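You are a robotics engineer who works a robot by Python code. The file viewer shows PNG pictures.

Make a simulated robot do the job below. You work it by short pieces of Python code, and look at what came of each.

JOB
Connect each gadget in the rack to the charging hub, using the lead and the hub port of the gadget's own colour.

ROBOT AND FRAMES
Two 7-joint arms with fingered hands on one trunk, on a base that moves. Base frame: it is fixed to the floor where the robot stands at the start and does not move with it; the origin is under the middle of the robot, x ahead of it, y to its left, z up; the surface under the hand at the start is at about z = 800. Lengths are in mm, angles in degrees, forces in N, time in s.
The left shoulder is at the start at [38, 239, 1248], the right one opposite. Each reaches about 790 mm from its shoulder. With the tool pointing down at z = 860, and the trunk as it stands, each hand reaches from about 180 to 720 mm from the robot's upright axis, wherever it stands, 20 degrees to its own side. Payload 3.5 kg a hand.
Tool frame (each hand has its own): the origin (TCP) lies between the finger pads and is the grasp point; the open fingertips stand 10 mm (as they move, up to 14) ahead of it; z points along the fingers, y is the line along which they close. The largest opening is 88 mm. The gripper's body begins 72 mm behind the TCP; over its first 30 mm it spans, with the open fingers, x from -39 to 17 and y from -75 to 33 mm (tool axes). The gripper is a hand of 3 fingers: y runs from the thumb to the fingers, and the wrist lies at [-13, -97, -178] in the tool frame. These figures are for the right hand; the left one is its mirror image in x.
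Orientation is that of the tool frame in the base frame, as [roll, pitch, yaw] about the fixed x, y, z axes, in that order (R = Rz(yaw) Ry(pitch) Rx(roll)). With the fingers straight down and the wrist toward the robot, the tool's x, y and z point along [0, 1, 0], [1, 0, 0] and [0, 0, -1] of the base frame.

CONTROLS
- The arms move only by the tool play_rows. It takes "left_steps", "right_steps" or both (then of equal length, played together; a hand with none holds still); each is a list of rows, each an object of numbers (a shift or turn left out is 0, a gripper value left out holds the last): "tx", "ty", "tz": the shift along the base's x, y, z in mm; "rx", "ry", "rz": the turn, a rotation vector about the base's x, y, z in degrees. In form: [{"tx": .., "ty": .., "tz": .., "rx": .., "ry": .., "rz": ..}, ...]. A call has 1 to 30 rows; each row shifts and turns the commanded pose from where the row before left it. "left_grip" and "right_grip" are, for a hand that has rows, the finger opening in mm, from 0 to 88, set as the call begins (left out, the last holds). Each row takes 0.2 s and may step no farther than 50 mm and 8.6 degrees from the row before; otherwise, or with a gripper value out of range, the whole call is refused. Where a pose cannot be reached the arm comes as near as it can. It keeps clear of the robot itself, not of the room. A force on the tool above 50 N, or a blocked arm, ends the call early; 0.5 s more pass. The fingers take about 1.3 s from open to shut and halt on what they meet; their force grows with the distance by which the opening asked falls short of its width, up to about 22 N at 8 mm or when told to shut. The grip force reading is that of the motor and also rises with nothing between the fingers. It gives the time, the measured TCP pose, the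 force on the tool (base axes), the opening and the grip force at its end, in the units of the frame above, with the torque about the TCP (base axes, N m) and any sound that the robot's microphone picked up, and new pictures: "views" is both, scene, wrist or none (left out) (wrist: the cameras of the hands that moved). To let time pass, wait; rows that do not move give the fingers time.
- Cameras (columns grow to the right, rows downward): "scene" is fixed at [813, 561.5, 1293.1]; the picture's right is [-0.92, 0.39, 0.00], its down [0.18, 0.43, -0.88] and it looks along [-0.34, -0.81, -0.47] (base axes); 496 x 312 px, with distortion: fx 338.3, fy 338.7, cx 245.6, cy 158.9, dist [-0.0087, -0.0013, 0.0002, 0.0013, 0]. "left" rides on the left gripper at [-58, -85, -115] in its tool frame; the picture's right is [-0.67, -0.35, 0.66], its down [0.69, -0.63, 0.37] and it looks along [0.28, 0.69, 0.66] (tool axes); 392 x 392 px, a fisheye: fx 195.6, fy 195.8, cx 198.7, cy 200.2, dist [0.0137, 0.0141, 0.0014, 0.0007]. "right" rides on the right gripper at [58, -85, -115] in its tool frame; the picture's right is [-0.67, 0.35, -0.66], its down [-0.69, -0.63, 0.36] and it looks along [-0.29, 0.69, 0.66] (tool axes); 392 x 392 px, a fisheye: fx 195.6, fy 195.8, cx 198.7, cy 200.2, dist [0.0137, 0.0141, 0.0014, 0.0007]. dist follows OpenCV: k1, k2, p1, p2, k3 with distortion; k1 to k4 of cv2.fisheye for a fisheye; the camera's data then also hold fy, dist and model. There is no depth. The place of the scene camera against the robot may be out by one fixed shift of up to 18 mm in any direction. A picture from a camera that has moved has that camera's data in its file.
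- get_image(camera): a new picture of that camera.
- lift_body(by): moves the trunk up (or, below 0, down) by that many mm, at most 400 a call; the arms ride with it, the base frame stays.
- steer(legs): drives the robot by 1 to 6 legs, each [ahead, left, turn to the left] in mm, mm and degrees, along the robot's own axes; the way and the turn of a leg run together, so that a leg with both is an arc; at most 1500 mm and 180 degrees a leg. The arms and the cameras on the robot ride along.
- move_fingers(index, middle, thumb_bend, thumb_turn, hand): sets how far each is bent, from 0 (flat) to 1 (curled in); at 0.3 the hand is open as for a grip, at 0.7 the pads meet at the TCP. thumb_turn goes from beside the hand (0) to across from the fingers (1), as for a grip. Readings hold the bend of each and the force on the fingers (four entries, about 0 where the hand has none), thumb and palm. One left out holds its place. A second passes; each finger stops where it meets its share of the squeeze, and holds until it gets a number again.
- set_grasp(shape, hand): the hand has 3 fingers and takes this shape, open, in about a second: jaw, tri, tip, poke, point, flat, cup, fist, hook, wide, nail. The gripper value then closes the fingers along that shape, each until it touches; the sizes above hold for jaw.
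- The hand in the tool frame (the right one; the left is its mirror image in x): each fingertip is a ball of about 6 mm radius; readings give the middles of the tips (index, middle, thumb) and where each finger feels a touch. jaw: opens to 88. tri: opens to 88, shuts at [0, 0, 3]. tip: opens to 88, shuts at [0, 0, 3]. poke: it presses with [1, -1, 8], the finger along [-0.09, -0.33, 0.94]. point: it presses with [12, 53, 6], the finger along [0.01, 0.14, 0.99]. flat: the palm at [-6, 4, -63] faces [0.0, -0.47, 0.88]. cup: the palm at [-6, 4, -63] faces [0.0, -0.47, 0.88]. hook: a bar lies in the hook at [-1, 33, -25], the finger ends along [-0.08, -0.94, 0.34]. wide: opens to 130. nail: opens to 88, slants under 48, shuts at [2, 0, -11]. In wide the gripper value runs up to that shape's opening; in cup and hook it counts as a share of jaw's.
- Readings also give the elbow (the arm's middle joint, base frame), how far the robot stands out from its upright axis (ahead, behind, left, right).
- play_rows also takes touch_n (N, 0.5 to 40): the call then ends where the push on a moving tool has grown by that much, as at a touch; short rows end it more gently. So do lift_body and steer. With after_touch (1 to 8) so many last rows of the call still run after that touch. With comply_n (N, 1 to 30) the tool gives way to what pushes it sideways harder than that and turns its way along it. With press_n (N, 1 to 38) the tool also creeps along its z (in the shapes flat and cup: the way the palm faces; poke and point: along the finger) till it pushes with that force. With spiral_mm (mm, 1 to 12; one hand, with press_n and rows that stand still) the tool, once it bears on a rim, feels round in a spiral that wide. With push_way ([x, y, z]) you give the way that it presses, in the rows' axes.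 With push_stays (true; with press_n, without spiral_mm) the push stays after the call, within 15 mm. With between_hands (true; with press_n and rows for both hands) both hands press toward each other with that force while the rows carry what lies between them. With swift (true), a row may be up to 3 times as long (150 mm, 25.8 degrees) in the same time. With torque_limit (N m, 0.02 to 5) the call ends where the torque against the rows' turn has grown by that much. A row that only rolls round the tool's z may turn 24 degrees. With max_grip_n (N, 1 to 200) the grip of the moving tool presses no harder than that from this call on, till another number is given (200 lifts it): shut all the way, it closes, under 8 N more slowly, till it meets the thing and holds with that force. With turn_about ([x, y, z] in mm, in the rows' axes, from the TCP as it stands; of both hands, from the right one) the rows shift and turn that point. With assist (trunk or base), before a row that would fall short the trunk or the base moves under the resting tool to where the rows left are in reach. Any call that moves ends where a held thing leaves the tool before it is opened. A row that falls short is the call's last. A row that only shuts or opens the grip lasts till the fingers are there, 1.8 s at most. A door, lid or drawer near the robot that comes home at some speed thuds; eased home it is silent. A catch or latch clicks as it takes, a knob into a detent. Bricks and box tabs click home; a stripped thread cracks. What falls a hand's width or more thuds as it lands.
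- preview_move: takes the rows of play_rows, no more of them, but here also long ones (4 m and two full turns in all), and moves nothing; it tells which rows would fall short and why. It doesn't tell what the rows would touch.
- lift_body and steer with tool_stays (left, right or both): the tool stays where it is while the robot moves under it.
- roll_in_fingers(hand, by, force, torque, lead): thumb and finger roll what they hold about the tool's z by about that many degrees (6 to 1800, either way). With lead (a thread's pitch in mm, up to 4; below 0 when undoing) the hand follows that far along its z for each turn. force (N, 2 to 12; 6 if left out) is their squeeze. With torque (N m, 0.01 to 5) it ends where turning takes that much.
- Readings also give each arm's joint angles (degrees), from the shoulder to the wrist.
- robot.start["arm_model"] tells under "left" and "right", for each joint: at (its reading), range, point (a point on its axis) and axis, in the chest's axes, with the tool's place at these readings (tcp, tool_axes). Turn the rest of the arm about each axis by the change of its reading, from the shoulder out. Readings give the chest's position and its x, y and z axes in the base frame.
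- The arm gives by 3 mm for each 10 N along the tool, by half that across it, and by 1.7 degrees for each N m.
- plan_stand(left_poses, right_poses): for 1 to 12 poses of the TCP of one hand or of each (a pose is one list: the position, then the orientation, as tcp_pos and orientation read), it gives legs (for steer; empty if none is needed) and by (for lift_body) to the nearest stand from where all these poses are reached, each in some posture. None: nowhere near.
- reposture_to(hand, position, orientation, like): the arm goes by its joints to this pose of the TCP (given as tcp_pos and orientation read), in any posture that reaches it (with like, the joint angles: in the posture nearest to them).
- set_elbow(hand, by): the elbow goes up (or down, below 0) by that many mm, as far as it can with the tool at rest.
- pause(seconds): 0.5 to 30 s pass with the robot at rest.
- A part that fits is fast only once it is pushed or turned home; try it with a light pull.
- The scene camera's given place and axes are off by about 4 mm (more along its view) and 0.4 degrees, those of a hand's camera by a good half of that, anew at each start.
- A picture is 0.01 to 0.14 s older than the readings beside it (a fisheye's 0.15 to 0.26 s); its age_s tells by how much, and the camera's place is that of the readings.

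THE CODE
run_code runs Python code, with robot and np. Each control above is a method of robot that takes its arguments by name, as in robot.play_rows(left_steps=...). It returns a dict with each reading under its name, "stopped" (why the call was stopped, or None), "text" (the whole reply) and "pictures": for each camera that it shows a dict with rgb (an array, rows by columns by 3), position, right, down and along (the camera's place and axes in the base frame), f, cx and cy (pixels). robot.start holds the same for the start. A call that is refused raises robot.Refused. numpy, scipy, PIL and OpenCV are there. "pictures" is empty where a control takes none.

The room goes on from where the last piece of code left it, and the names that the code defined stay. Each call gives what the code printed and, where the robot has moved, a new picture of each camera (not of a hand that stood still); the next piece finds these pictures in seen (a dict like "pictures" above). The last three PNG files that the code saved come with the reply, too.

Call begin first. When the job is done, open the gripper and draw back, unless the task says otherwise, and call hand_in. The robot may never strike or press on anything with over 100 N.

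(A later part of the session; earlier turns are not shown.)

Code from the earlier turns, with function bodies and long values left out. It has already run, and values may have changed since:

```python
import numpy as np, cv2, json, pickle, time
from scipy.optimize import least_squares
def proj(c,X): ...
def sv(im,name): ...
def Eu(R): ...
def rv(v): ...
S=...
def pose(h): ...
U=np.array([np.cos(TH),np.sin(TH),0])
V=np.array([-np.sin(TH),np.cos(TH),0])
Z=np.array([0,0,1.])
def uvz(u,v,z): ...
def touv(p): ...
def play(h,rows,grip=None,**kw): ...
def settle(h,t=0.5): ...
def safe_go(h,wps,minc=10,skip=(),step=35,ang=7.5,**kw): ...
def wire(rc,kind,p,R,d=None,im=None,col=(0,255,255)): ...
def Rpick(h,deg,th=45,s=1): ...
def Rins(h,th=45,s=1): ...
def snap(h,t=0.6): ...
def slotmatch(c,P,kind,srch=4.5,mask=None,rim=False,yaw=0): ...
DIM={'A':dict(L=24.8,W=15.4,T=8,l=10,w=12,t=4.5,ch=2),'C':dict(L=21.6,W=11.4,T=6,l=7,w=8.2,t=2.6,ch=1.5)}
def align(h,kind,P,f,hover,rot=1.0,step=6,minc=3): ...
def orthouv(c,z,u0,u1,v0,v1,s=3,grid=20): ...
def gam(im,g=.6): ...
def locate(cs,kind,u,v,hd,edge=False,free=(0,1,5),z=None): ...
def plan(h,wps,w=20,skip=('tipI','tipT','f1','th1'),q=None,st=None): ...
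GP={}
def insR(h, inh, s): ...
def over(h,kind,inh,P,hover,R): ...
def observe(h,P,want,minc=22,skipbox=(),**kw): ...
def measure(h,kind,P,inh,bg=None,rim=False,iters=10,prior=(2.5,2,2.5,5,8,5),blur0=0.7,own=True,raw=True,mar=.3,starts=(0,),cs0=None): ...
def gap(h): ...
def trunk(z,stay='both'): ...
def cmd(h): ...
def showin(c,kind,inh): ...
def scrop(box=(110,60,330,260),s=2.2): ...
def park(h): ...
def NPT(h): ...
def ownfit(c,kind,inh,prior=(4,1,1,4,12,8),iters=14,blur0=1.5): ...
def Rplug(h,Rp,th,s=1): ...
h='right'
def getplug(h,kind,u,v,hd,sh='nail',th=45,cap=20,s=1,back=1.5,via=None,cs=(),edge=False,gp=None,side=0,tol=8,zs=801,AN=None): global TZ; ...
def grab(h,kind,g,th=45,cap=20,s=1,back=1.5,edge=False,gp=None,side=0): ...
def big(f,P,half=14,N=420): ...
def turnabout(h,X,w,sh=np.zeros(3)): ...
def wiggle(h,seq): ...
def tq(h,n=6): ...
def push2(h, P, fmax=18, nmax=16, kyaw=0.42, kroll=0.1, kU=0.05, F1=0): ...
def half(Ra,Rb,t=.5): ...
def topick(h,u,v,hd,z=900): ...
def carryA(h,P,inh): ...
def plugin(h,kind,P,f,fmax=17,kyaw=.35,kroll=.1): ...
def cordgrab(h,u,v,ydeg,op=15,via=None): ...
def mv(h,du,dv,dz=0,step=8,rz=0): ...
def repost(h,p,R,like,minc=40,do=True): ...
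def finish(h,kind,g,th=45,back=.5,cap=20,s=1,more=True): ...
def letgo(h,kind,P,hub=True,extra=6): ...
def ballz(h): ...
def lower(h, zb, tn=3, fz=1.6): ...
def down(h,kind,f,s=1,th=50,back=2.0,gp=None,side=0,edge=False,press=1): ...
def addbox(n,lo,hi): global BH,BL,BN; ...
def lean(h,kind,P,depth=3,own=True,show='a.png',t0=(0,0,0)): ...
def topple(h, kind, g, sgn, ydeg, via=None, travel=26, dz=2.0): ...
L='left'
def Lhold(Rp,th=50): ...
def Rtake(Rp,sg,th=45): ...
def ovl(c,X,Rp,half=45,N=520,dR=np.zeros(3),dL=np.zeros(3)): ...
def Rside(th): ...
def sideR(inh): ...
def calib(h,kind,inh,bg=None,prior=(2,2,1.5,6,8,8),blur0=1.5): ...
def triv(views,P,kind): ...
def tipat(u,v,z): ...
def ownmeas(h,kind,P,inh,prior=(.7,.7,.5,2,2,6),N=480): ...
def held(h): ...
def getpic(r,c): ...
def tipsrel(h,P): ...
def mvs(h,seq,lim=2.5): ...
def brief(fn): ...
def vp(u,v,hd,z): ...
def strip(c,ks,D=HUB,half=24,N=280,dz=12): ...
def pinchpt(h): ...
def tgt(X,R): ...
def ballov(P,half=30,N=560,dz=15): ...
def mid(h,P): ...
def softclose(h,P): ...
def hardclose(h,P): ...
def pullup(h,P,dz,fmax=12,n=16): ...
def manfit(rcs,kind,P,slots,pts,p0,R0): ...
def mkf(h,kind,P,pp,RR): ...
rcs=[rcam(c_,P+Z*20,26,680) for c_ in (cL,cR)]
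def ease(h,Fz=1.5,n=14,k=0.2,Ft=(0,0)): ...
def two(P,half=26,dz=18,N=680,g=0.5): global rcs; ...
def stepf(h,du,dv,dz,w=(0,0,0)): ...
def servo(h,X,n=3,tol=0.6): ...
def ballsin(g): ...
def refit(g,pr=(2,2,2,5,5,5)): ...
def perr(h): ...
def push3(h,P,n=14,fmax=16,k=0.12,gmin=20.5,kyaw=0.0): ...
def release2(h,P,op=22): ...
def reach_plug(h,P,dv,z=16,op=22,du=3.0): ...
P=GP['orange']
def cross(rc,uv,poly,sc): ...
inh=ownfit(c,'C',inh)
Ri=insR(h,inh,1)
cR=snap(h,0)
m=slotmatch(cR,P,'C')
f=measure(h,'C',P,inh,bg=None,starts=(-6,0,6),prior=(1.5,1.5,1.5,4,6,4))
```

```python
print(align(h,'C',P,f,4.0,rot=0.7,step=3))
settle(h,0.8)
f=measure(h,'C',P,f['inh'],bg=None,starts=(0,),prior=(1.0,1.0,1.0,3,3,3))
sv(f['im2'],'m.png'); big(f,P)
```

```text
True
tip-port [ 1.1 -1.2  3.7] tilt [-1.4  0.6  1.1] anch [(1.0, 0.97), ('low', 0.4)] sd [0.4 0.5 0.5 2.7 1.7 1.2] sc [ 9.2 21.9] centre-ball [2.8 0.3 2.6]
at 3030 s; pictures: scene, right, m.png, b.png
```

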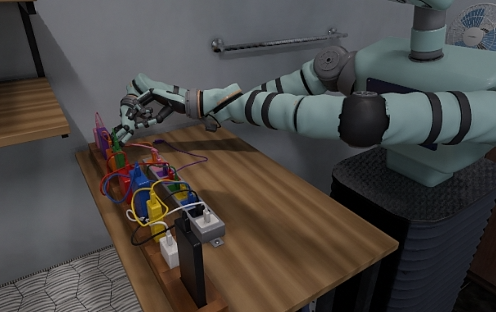

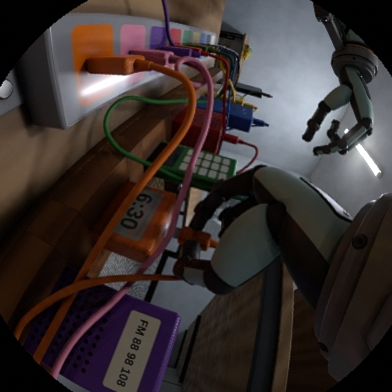

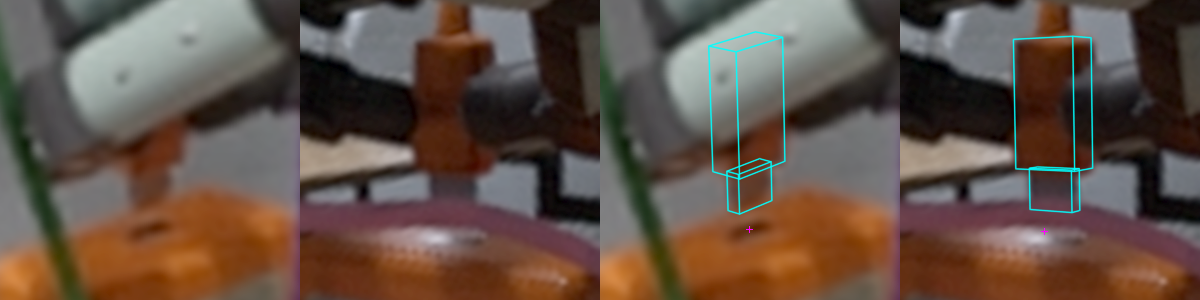

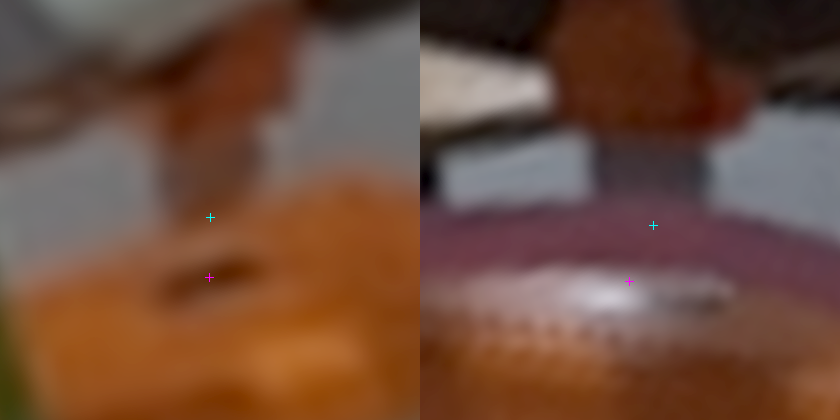

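```python
def facepatch(c,u,v0,v1,z0,z1,s=8):
    vs=np.arange(v1,v0,-1/s); zs=np.arange(z1,z0,-1/s)
    Vg,Zg=np.meshgrid(vs,zs)
    X=U*u+V*Vg[...,None]+Z*Zg[...,None]
    uv=proj(c,X.reshape(-1,3)).reshape(len(zs),len(vs),2).astype(np.float32)
    return cv2.remap(c['rgb'],uv[...,0],uv[...,1],cv2.INTER_CUBIC)
c_now=snap(h,0)
A_=facepatch(cR,754,-475,-405,845,892); B_=facepatch(c_now,754,-475,-405,845,892)
sv(gam(np.vstack([A_,B_]),0.55),'a.png')
print(A_.shape)
```

```text
(376, 560, 3)
at 3030 s; pictures: a.png
```

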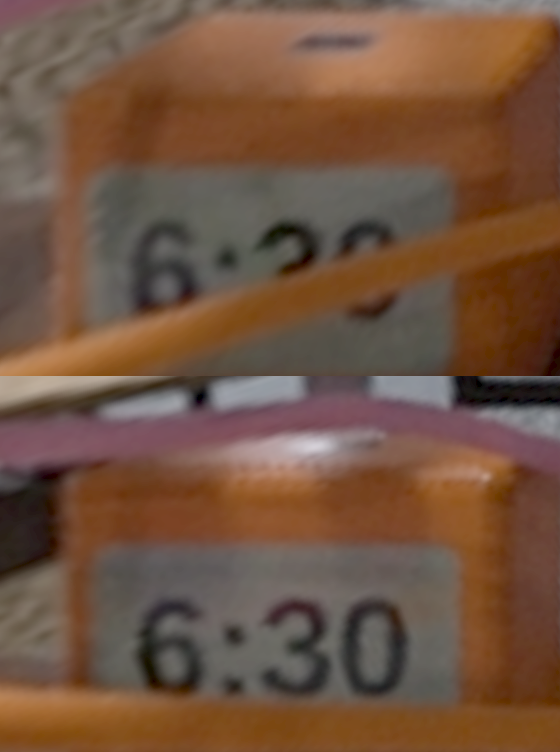

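```python
f['e']=np.array([0.0,0.0,3.9])
S.fw=U; S.sg=1
ok=plugin(h,'C',P,f,kyaw=0.3,kroll=0.25,fmax=14)
print(ok)
two(P,half=22,dz=12,N=600,g=0.65)
```

```text
1.5:1(1,0)g9,w21 0.5:1(1,-0)g9,w21 -0.5:1(0,0)g9,w21 -1.5:2(1,-0)g9,w21 -2.5:2(-1,0)g11,w20 -3.5:3(0,0)g11,w19 -4.5:4(-0,-1)g20,w19 -5.5:6(0,-1)g20,w20
1:6(-0,-1)T-10,w20 2:8(-1,-2)T20,w20 3:8(-1,-1)T-10,w20 4:9(-0,-2)T-10,w20 5:10(0,-1)T40,w20 6:10(-0,-0)T40,w19 7:10(-0,-0)T-40,w19 8:11(-2,-1)T-30,w19 9:10(-1,1)T-30,w19 heard: snap 10:9(-1,-1)T-10,w19
True
[array([-2.4,  8.4,  6.9]), array([ -4.9, -11.4,   8.6])] 19.4 [22.2, 0.1, 0.0, 0.0, 22.4, 0.0] [ 0.2 -1.6  8.5]
at 3045 s; pictures: scene, right, a.png
```

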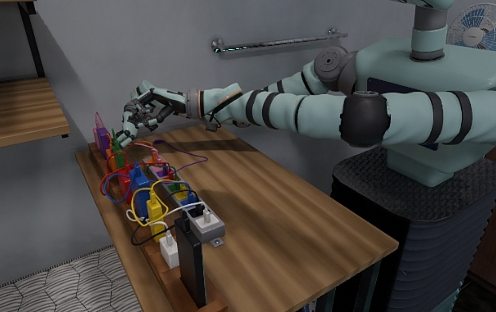

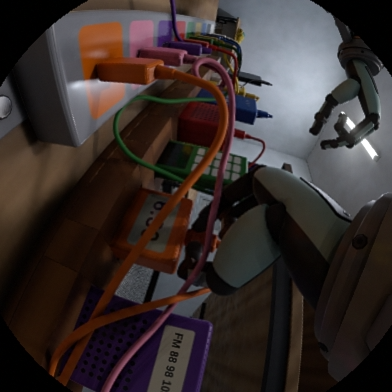

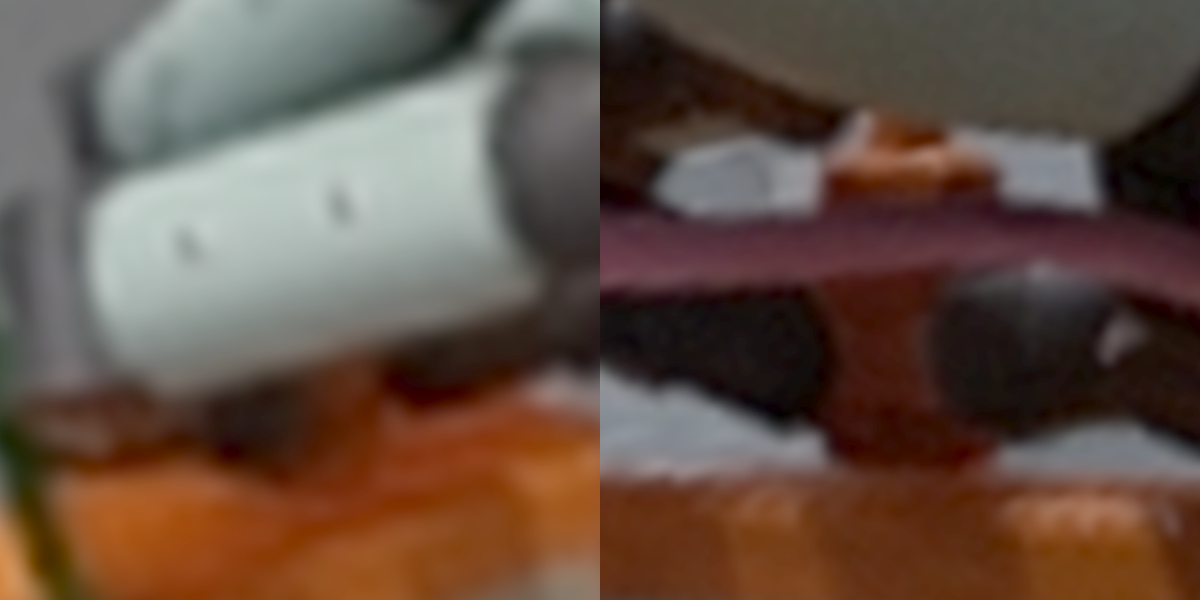

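```python
S.F0=np.zeros(3)
ease(h,1.2)
play(h,[{}]*4,grip=16); print(tipsrel(h,P),S.r[h+'_finger forces'])
mvs(h,[(-10,0,8),(-14,0,18),(-10,0,25)])
two(P,half=30,dz=16,N=600,g=0.65)
```

```text
8.5(-1.1,-0.1)w19 6.6(-0.6,-0.8)w19 5.6(-0.6,0.7)w19 3.7(-1.5,-0.6)w19 2.9(-0.8,1.0)w19 1.5(1.1,0.2)w20 0.9(-0.6,-0.4)w21
[array([-0.6, 15.5,  9.4]), array([ -4.2, -13. ,   5.5])] [0.0, 0.2, 0.0, 0.1, 0.2, 0.0]
(-10, 0, 8) [ 762. -437.  894.] [0.1 0.3 0.1] None [0.1, 0.0, 0.0, 0.0, 0.0, 0.1]
(-14, 0, 18) [ 750. -436.  912.] [-0.5  0.2 -0.2] None [0.0, 0.0, 0.0, 0.0, 0.0, 0.0]
SHORT right 4.2 0.5
(-10, 0, 25) [ 739. -437.  935.] [-0.6  0.6 -0.1] None [0.1, 0.0, 0.0, 0.0, 0.1, 0.0]
[array([-33.6,  15.5,  59.3]), array([-37.2, -13. ,  55.4])] 28.9 [0.1, 0.0, 0.1, 0.1, 0.0, 0.0] [-0.7 -0.9  0.2]
at 3058 s; pictures: scene, right, a.png
```

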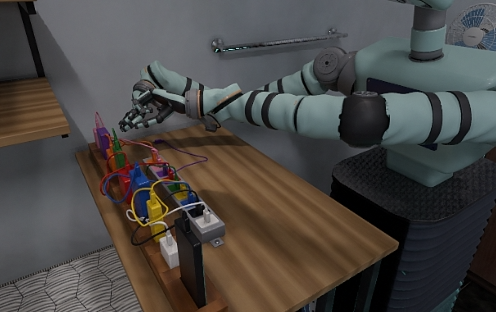

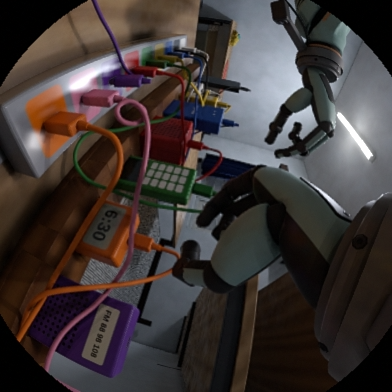

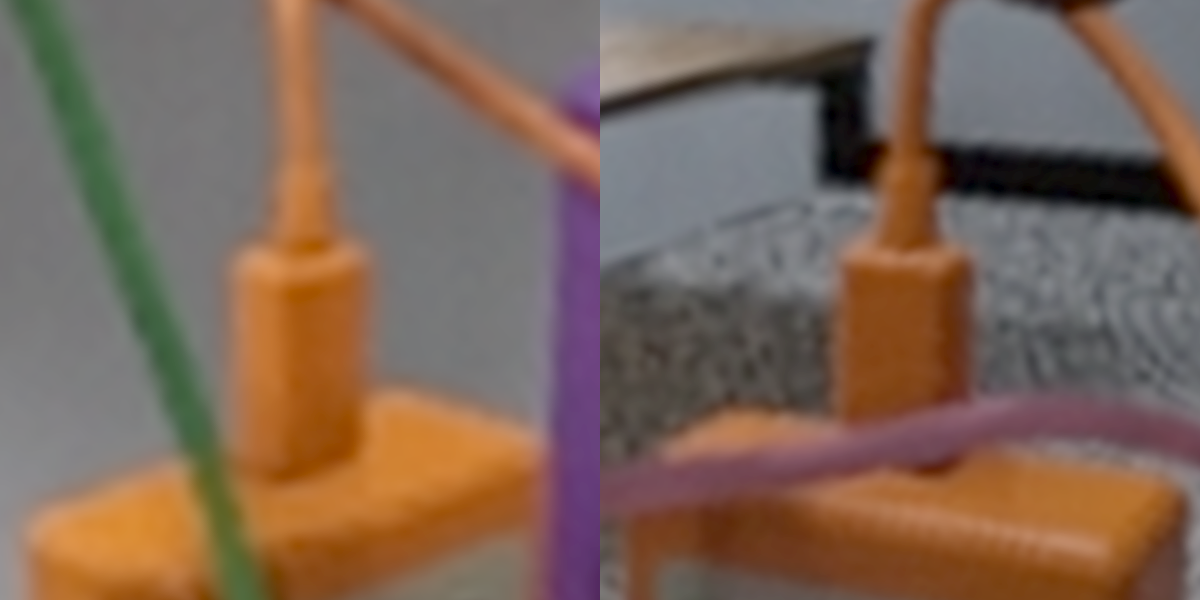

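```python
mvs(h,[(-20,0,25)])
Pp=GP['purple']; print(touv(Pp))
for th in (32,42):
    Rt=Rins(h,th,1)
    plan(h,[(uvz(700,-500,985),Rt),(uvz(770,-523,965),Rt),(uvz(774,-523,915),Rt)])
two(Pp,half=60,dz=10,N=600,g=0.65)
```

```text
(-20, 0, 25) [ 719. -436.  962.] [ 0.6  0.2 -0.3] None [0.1, 0.0, 0.0, 0.1, 0.0, 0.0]
[ 764.52 -523.21  911.77]
[  45   59   23   67  124 -102  -89] 0.0 (41.0, 'wrist', 'wall') el [ 329. -479.  958.]
[  71   58   16   27  114 -102 -110] 0.1 (18.0, 'wrist', 'wall') el [ 402. -443. 1032.]
[  72   56   16   18  112  -99 -121] 0.5 (13.0, 'f2', 'purpleG') el [ 408. -436. 1028.]
every row is in reach
[  52   63   15   60  127 -108  -80] 0.0 (41.0, 'wrist', 'wall') el [ 344. -482.  990.]
[  79   59   10   20  111 -108 -103] 12.2 (18.0, 'wrist', 'wall') el [ 413. -435. 1062.]
[  73   55   20   21  103 -105 -108] 12.7 (16.8, 'f2', 'purpleG') el [ 413. -432. 1032.]
right hand would fall short: row 2, 3 (row 2: the arm is stretched; short by 11.0 mm and 0.0 degrees; the last pose is in reach with the trunk moved by -50.0 mm; with assist the robot looks for a place from which the rows are in reach)
[array([-53.8, 101. ,  55.8]), array([-57.4,  72.5,  52. ])] 28.9 [0.1, 0.0, 0.1, 0.1, 0.0, 0.0] [-0.5  1.4  0.3]
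at 3060 s; pictures: scene, right, a.png
```

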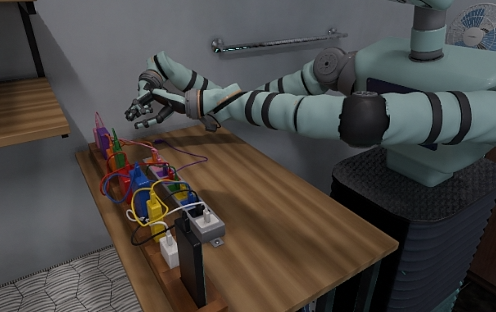

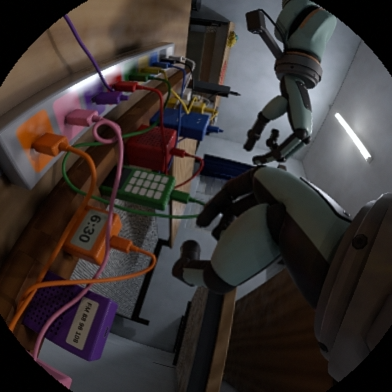

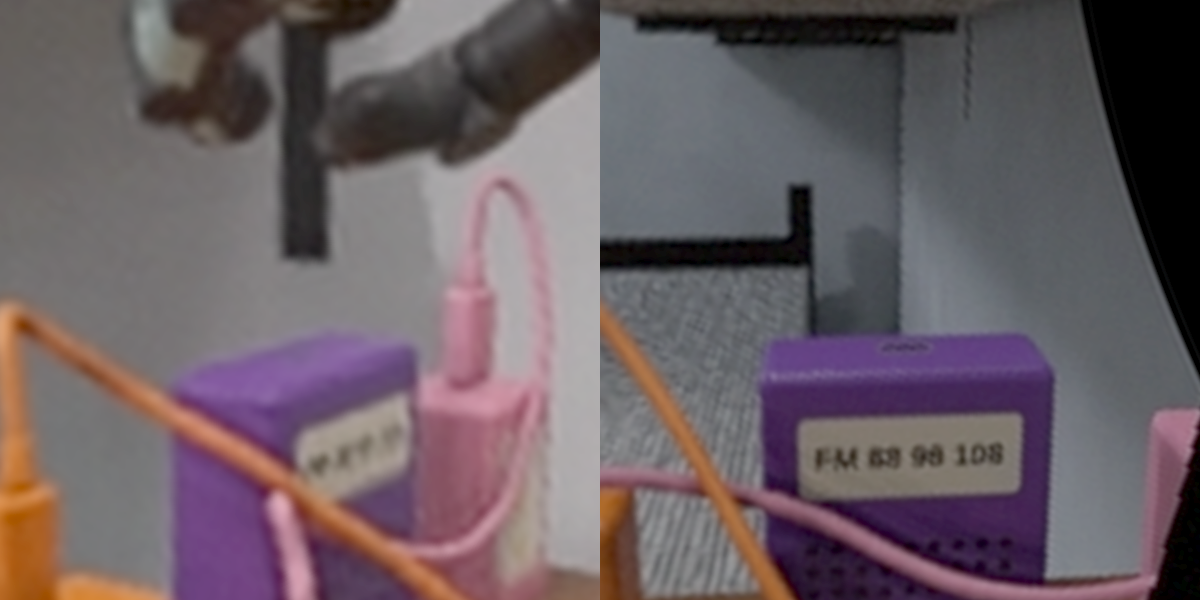

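```python
print(safe_go(L,[(pose(L)[0]+V*120-U*90+Z*20,pose(L)[1])],minc=10))
print(park(L))
R0=cmd(h)[1]
print(safe_go(h,[(uvz(600,-410,985),R0)],minc=15))
trunk(1225)
Rb=Rpick(h,70,45); R1=Rpick(h,-5,45)
wp=[(uvz(585,-400,975),half(R0,Rb)),(uvz(570,-420,960),Rb),(uvz(560,-480,940),Rpick(h,25,45)),(uvz(560,-560,900),R1)]
plan(h,wp+[(uvz(596,-596,812),R1)])
```

```text
True
True
True
trunk None [68.0, 11.9, 1232.5]
[ 11  33  23  95  94 -74 -25] 0.4 (84.1, 'fore0.25', 'bar') el [ 179. -408.  991.]
[  9  38  22  91  89 -76  41] 0.4 (69.8, 'fore0.25', 'bar') el [ 169. -428. 1003.]
[  5  20  27 107  36 -72  82] 0.0 (75.3, 'fore0.25', 'bar') el [ 147. -352.  954.]
[ 15  11  35  94   1 -67 101] 0.0 (84.6, 'f2', 'wall') el [ 195. -307.  949.]
[ 21  18  33  63 -12 -43 106] 0.0 (21.9, 'f2', 'table') el [ 228. -339.  971.]
every row is in reach
at 3069 s; pictures: scene, right, left
```

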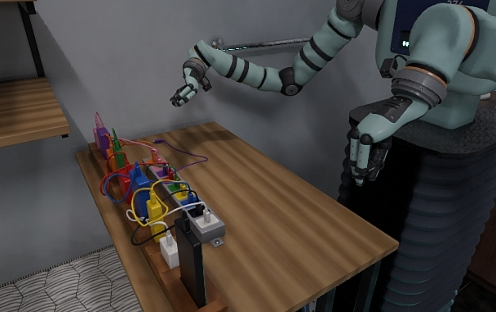

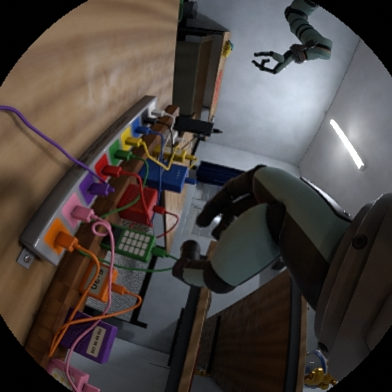

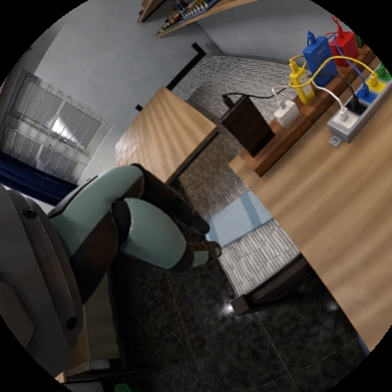

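```python
print(safe_go(h,wp,minc=15,step=30))
c0=snap(h)
print(safe_go(h,[(uvz(565,-625,880),R1)],minc=10))
c1=snap(h)
g=locate([c0,c1],'C',590,-596,-5,edge=True)
sv(gam(g['im']),'p.png')
sv(orthouv(c1,803,460,760,-680,-380,2.6,20),'a.png')
```

```text
True
True
plug [ 590.9 -593.5  806.7] head -10.4 sd [0.6 0.5 0.7] sc [6.4 9. ] off 0.4 step 0.07
at 3078 s; pictures: scene, right, p.png, a.png
```

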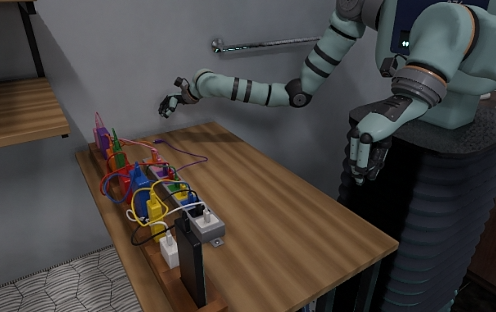

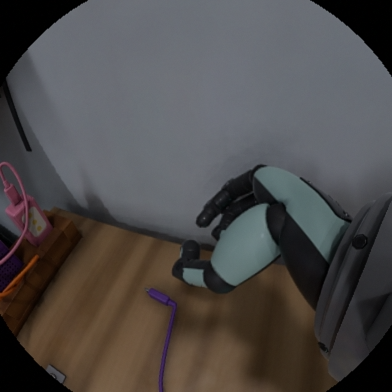

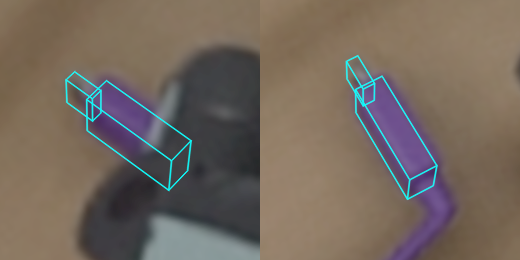

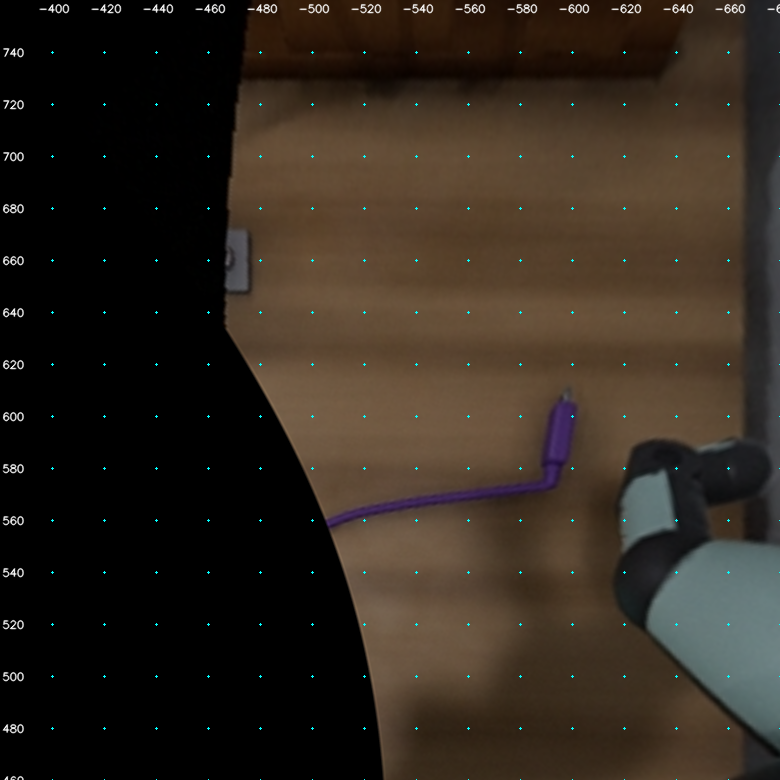

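```python
inh=getplug(h,'C',591,-593.5,-10,back=0.5,cs=[c1],edge=True)
print(held(h),gap(h),S.r['right_joint angles'])
```

```text
plug [ 591.2 -593.4  806.7] head -10.1 sd [0.4 0.4 0.5] sc [ 8.9  7.  10.3] off 0.5 step 0.06
  down gap 29.2 ff 1.8 0.2 Fz 1.7 ballz [6.6, 6.1] 
  closed gap 16.9 ff 4.3 2.6 Fz 2.9 ballz [5.6, 6.8] 
  tight gap 16.1 ff 7.4 7.5 Fz -0.7 ballz [29.0, 29.1] 
in-hand change [ 1.9 -0.   0.1] [-0.6 -0.7 -3.2] [10.5]
theta 48.2 inh [ 2.9 -2.  -8.3] tips [[2.6, 6.0, -10.1], [2.3, -10.1, -10.6]]
True 16.1 [21.6, 16.0, 33.7, 66.1, -16.6, -48.8, 113.2]
at 3095 s; pictures: scene, right, p.png
```

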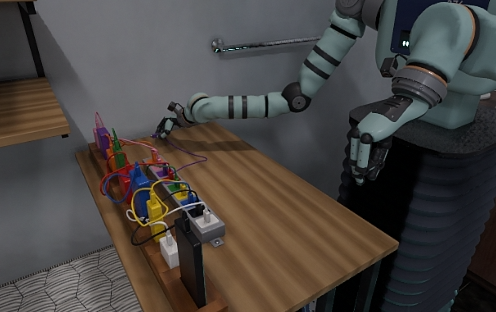

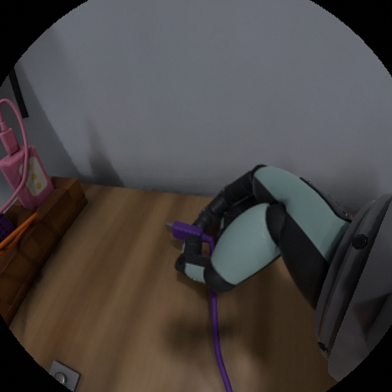

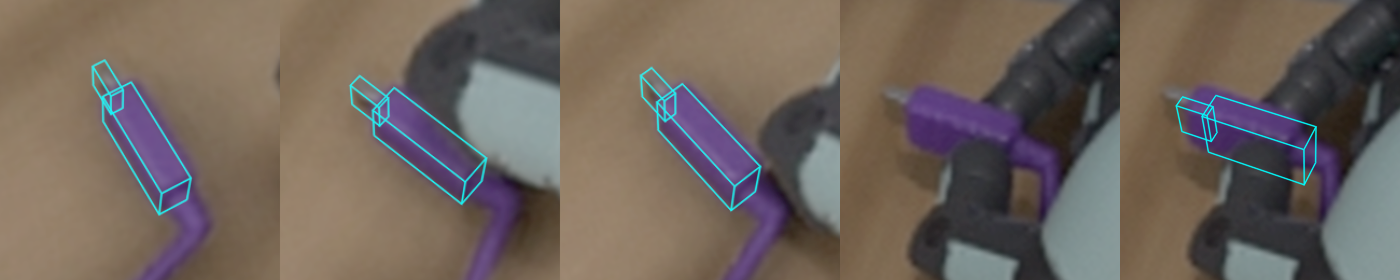

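```python
c=snap(h)
inh1=ownfit(c,'C',(inh[0]+inh[1][:,0]*4.5+inh[1][:,1]*0.0,inh[1]),prior=(3,1,3,4,8,8))
sv(cv2.resize(showin(c,'C',inh1),None,fx=1.6,fy=1.6),'p.png')
T=np.array(S.r[h+'_fingertips'])
print(inh1[0].round(1),inh1[1].round(2),[((t-inh1[0])@inh1[1]).round(1) for t in (T[0],T[2])])
Rs=sideR(inh1); print(Eu(Rs),Eu(Rside(45)))
```

```text
in-hand change [-0.3  0.1  0.1] [-0.6 -0.6  4.2] [6.8]
[ 5.8 -1.8 -5.2] [[ 0.72  0.69 -0.  ]
 [ 0.02 -0.02  1.  ]
 [ 0.69 -0.72 -0.03]] [array([-5.5,  1.1,  8. ]), array([-6.4,  1.6, -8.1])]
[-178.12   46.05   99.83] [180.   45.   99.8]
at 3095 s; pictures: scene, p.png
```

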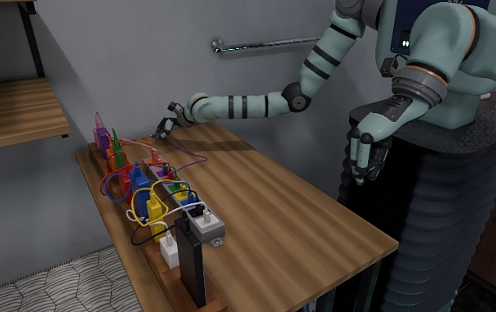

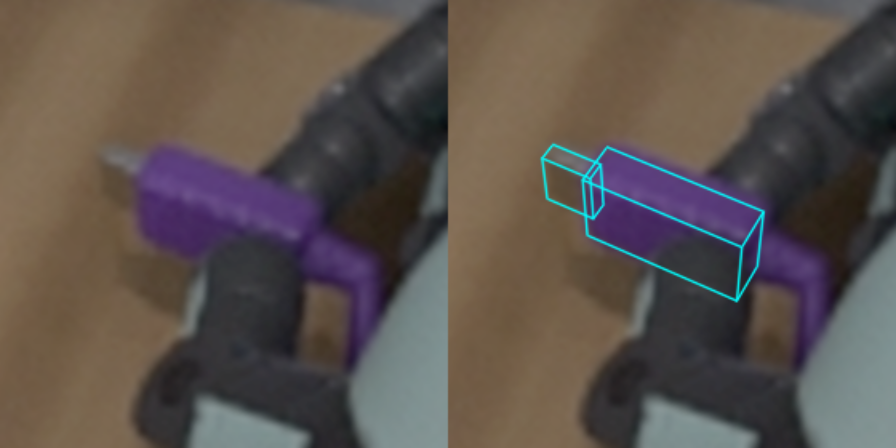

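```python
inh=inh1
Rc=rv([0,0,90])@sideR(inh)
R0=cmd(h)[1]; Rb=Rpick(h,70,45)
wp=[(uvz(575,-570,890),R0),(uvz(555,-480,940),Rpick(h,30,45)),(uvz(560,-420,960),Rb),(uvz(570,-390,970),half(Rb,Rc)),(uvz(580,-370,975),Rc)]
plan(h,wp)
print(safe_go(h,wp,minc=15,step=20,ang=6))
print(held(h),gap(h),S.r['right_ft_force'])
c=snap(h)
inh=ownfit(c,'C',inh,prior=(2,1,2,4,10,8))
sv(cv2.resize(showin(c,'C',inh),None,fx=1.6,fy=1.6),'p.png'); sv(scrop((70,70,270,230),3.2),'a.png')
```

```text
[ 19  11  36  88  -7 -66 107] 0.0 (54.1, 'f2', 'table') el [ 218. -304.  955.]
[  4  23  28 106  43 -70  76] 0.0 (88.8, 'f2', 'wall') el [ 138. -367.  958.]
[  6  40  21  94  91 -74  42] 0.0 (65.7, 'fore0.25', 'bar') el [ 154. -439. 1008.]
[ 11  38  19  96  99 -79 -22] 0.3 (67.7, 'fore0.25', 'bar') el [ 177. -429. 1005.]
[ 14  37  16  98 103 -91 -78] 0.3 (91.8, 'fore0.25', 'bar') el [ 193. -424. 1006.]
every row is in reach
True
True 14.8 [-0.1, 0.2, -0.7]
in-hand change [ 0.8  0.2 -0.5] [ 0.9 -4.8  8.3] [17.6]
at 3105 s; pictures: scene, right, p.png, a.png
```

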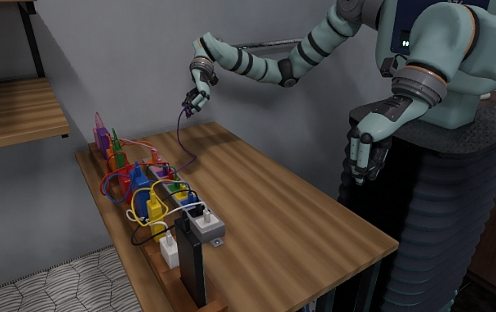

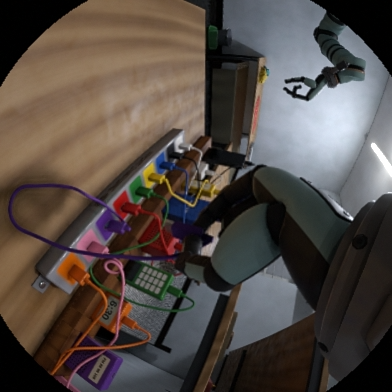

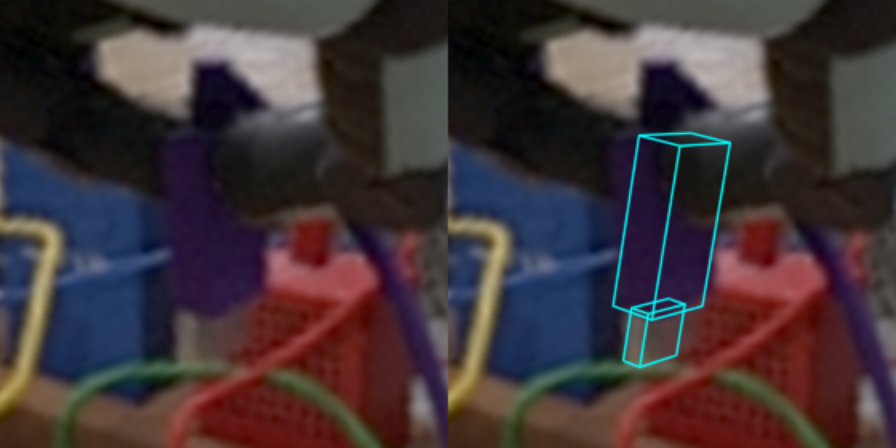

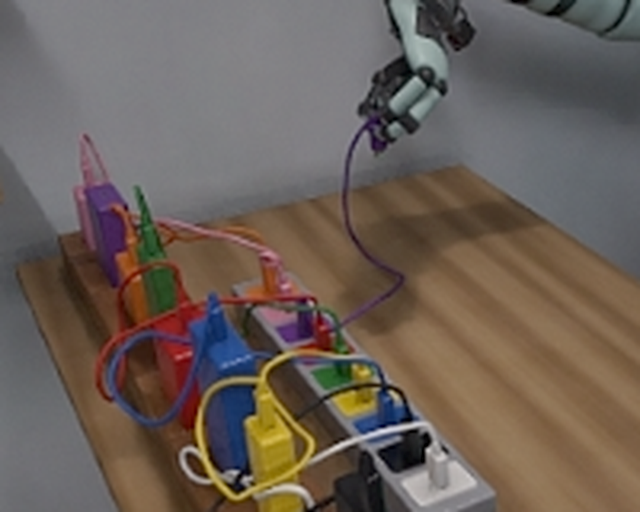

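```python
inh=inh1
p,R=pose(h); Xp=p+R@inh[0]
S.el=(-0.1,0.25)
print(observe(L,Xp-Z*18,(-.15,.98,.05),skipbox=(),dmin=110,dmax=200,minc=28))
new=calib(h,'C',inh)
two(Xp,half=24,dz=2,N=600,g=0.55)
```

```text
view left True of 40 D 161 dir [-0.69  0.71  0.17] tcp [ 595. -252.  916.] (79.4, 'cam', 'o:f3')
True
inh [ 6.9 -1.8 -5.8] turn [ 2.7 -1.9  3.3] balls [[-5.0, 0.7, 6.8], [-7.9, 2.5, -7.9]] off [[0.3, 1.0], [0.0, -0.0]] [23.3 16. ] sd [0.4 0.7 0.6 1.9 1.5 1.5]
[array([-2.2,  5.2,  3.4]), array([-4.6, -9.5,  6. ])] 14.8 [8.3, 0.0, 0.1, 0.0, 8.2, 0.0] [0.3 0.4 0. ]
at 3110 s; pictures: scene, left, p.png, a.png
```

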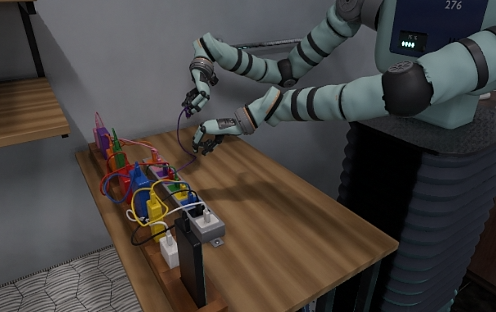

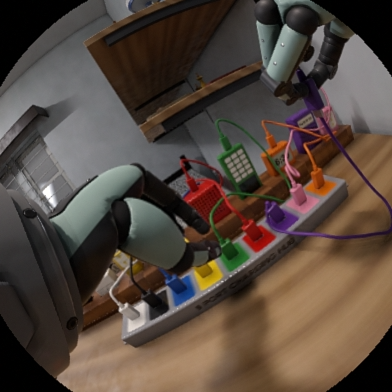

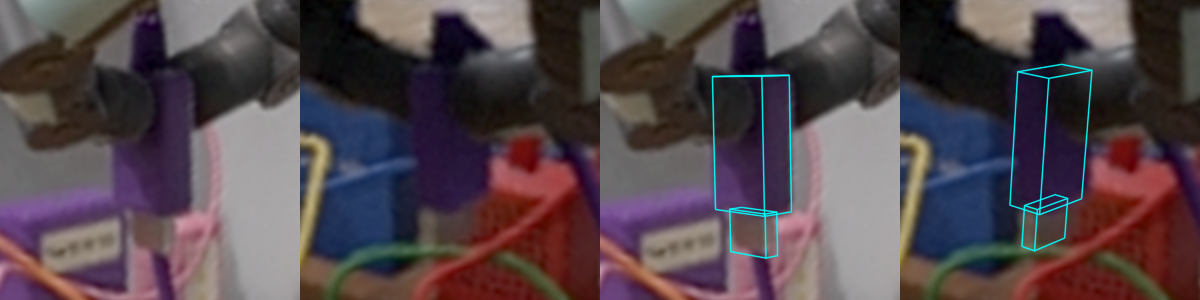

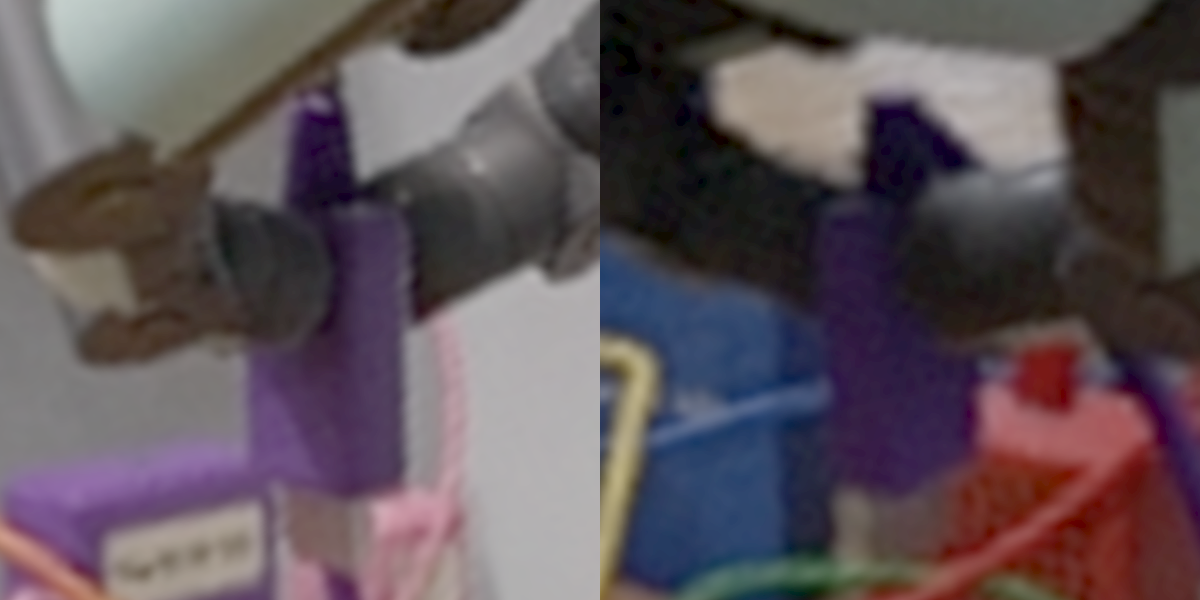

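```python
def manfit2(rcs,kind,pts,p0,R0,offsd=(1.2,0.15),sc=12.5):
    D=DIM[kind]
    def mod(x): return p0+R0@x[:3],R0@rv(x[3:6])
    def X_(x,lvl,sy,sz):
        p,R=mod(x)
        if lvl=='tip': o=np.array([D['L']/2+D['l'],sy*D['w']/2,sz*D['t']/2])
        else: o=np.array([D['L']/2*(1 if lvl=='body' else -1),sy*(D['W']/2-0.35),sz*(D['T']/2-0.35)])
        return p+R@o
    def res(x):
        out=[]
        for k,lvl,sy,sz,uv in pts: out+=list((proj(rcs[k],X_(x,lvl,sy,sz))+x[6+2*k:8+2*k]*sc-np.array(uv))/5)
        return np.r_[out,x[3:6]/10,x[6:8]/offsd[0],x[8:10]/offsd[1]]
    s=least_squares(res,np.zeros(10)); print('rms',np.sqrt(np.mean(s.fun[:-7]**2))*5,s.x.round(1))
    return mod(s.x)
c=snap(h,0); P0,T0=c['tp2'],c['tR2']
pg,Rg=P0+T0@new[0],T0@new[1]; print(touv(Rg[:,1]).round(2),touv(Rg[:,2]).round(2))
pts=[(0,'body',-1,1,(252,472)),(0,'body',1,1,(338,497)),(0,'body',1,-1,(402,480)),(0,'top',1,-1,(402,208)),(0,'top',1,1,(340,212)),(0,'tip',-1,1,(292,558)),(0,'tip',1,1,(352,574)),
     (1,'body',1,1,(235,478)),(1,'body',1,-1,(293,495)),(1,'body',-1,-1,(380,462)),(1,'top',1,1,(222,205)),(1,'tip',1,1,(239,562)),(1,'tip',-1,-1,(345,535))]
pm,Rm2=manfit2(rcs,'C',pts,pg,Rg)
inh=(T0.T@(pm-P0),T0.T@Rm2)
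T=np.array(S.r[h+'_fingertips'])
print(inh[0].round(1),inh[1].round(2),[((t-inh[0])@inh[1]).round(1) for t in (T[0],T[2])],Eu(sideR(inh)))
sv(np.hstack([wire(rc,'C',pm,Rm2) for rc in rcs]),'b.png')
```

```text
[-1.    0.05  0.06] [0.06 1.   0.03]
rms 6.113399177516725 [-0.9  0.9 -0.8  4.6  2.4 -3.2 -0.8  1.2  0.  -0. ]
[ 6.9 -2.6 -7.1] [[ 0.72  0.69 -0.08]
 [ 0.01  0.1   0.99]
 [ 0.69 -0.72  0.07]] [array([-4.3,  0.1,  7.5]), array([-6.7,  0.6, -7.4])] [-179.12   46.38  106.46]
at 3110 s; pictures: b.png
```

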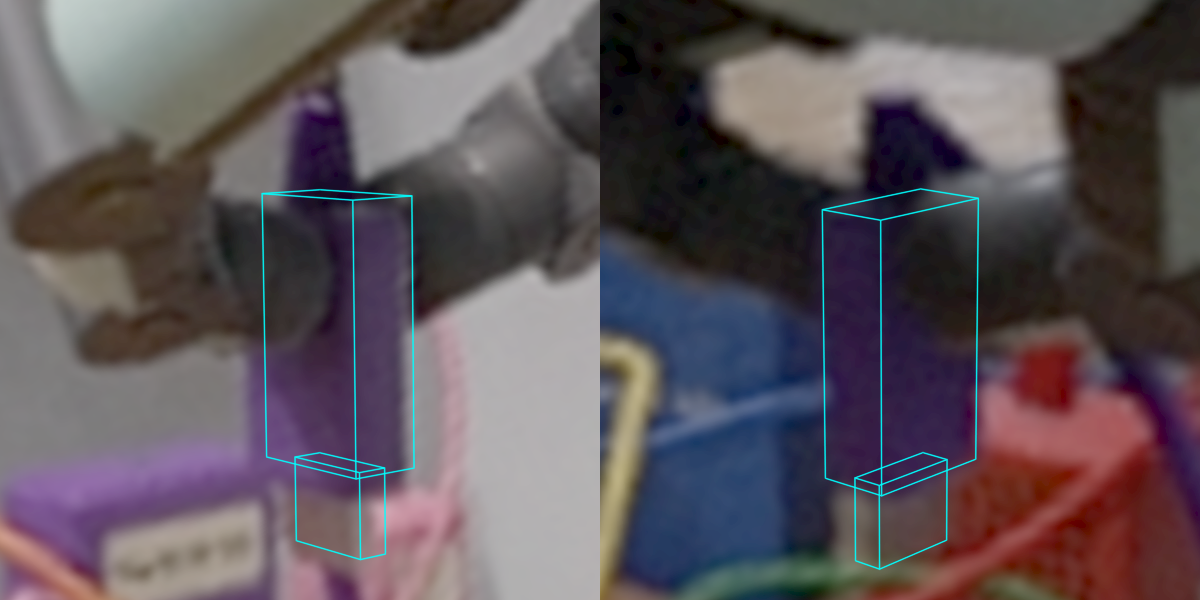

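```python
print(safe_go(L,[(pose(L)[0]+V*100-U*40+Z*50,pose(L)[1])],minc=10))
print(park(L))
trunk(1090)
P=GP['purple']; Rs=sideR(inh); R0=cmd(h)[1]
wp=[(uvz(630,-440,1000),half(R0,Rs,0.45)),(uvz(690,-510,995),Rs),(over(h,'C',inh,P,45,Rs),Rs)]
plan(h,wp+[(over(h,'C',inh,P,-10,Rs),Rs)])
print(held(h))
```

```text
True
True
trunk None [115.3, 19.9, 1088.2]
[ 25  66  18 112  86 -85 -22] 0.0 (78.6, 'fore0.75', 'bar') el [ 249. -507.  973.]
[  49   61   -5   93   54 -104   20] 0.0 (80.3, 'fore0.75', 'bar') el [ 340. -469.  990.]
[ 63  55 -14  67  43 -84   7] 0.0 (68.6, 'f2', 'shelf') el [ 390. -433. 1011.]
[ 58  54 -16  66  38 -78   9] 0.0 (29.7, 'f2', 'purpleG') el [ 381. -432.  988.]
every row is in reach
True
at 3117 s; pictures: scene, left
```

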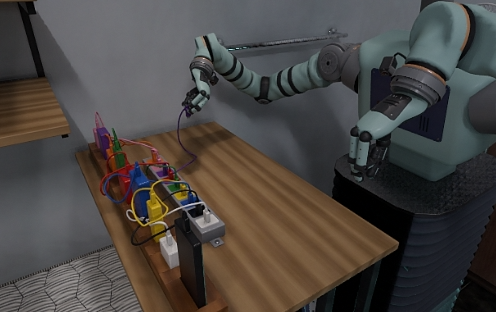

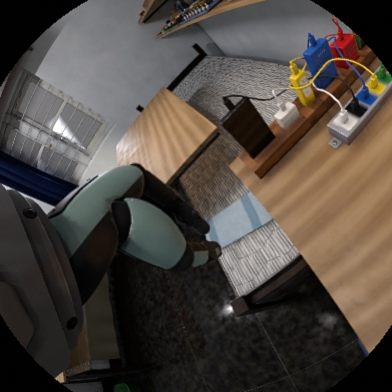

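```python
for w_ in wp[:2]:
    print(safe_go(h,[w_],minc=15,step=15,ang=5)); settle(h,0.5)
    print(held(h),gap(h),np.round(touv(S.r['right_ft_force']),1))
c=snap(h,0)
sv(cv2.resize(showin(c,'C',inh),None,fx=1.6,fy=1.6),'p.png'); sv(scrop((70,70,270,230),3.2),'a.png')
```

```text
True
True 14.8 [-1.2  0.5 -0.5]
True
True 13.8 [-0.5  0.3  0.4]
at 3122 s; pictures: scene, right, p.png, a.png
```

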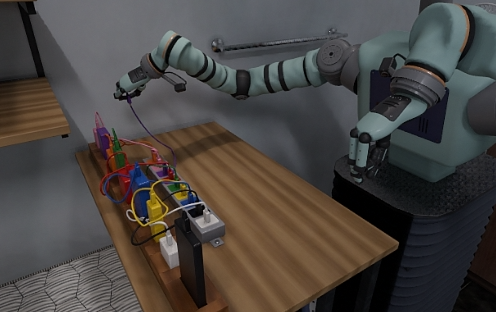

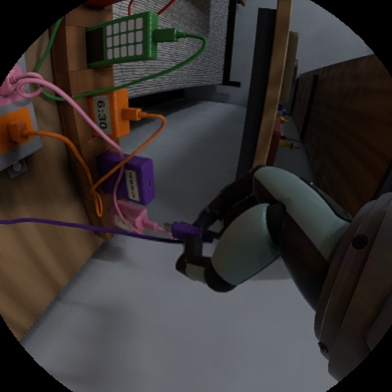

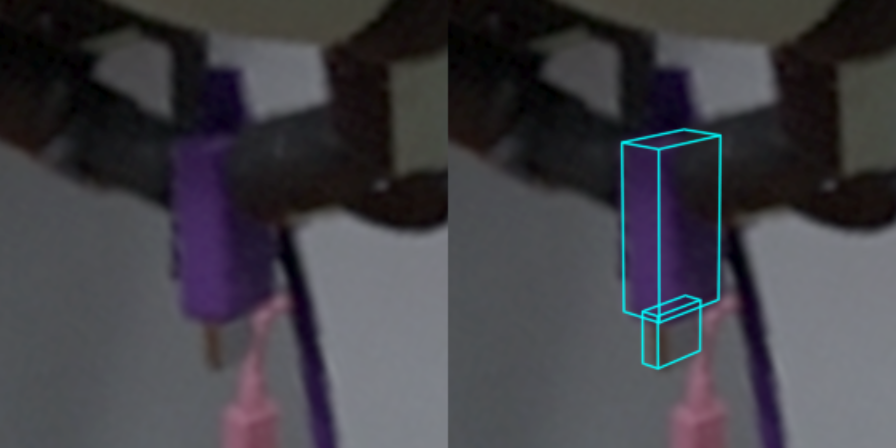

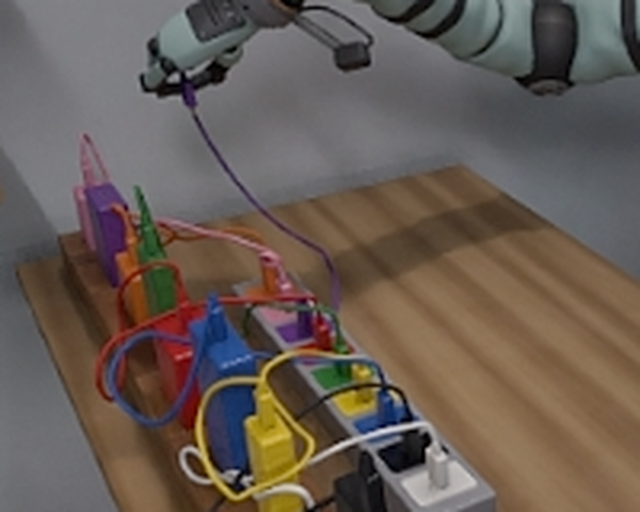

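```python
print(safe_go(h,[(over(h,'C',inh,P-U*15,40,Rs),Rs),(over(h,'C',inh,P,22,Rs),Rs)],minc=10,step=10,ang=5)); settle(h,0.5)
print(held(h),gap(h),np.round(touv(S.r['right_ft_force']),1))
f=ownmeas(h,'C',P,inh)
sv(scrop((70,70,270,230),3.2),'a.png')
```

```text
True
True 14.100000000000001 [-0.   0.9  0.9]
in-hand change [ 0.5 -0.1 -0.2] [-1.5  0.2  1.9] [5.9]
tip-port [ 0.2  0.5 20.6] raw [-0.1  0.7 19.9] tilt [ 1.9 -0.   1.7] anchor (array([-0.3,  0.3, -0.7]), 0.93) view right [-0.75 -0.67  0.  ]
at 3126 s; pictures: scene, right, m.png, a.png
```

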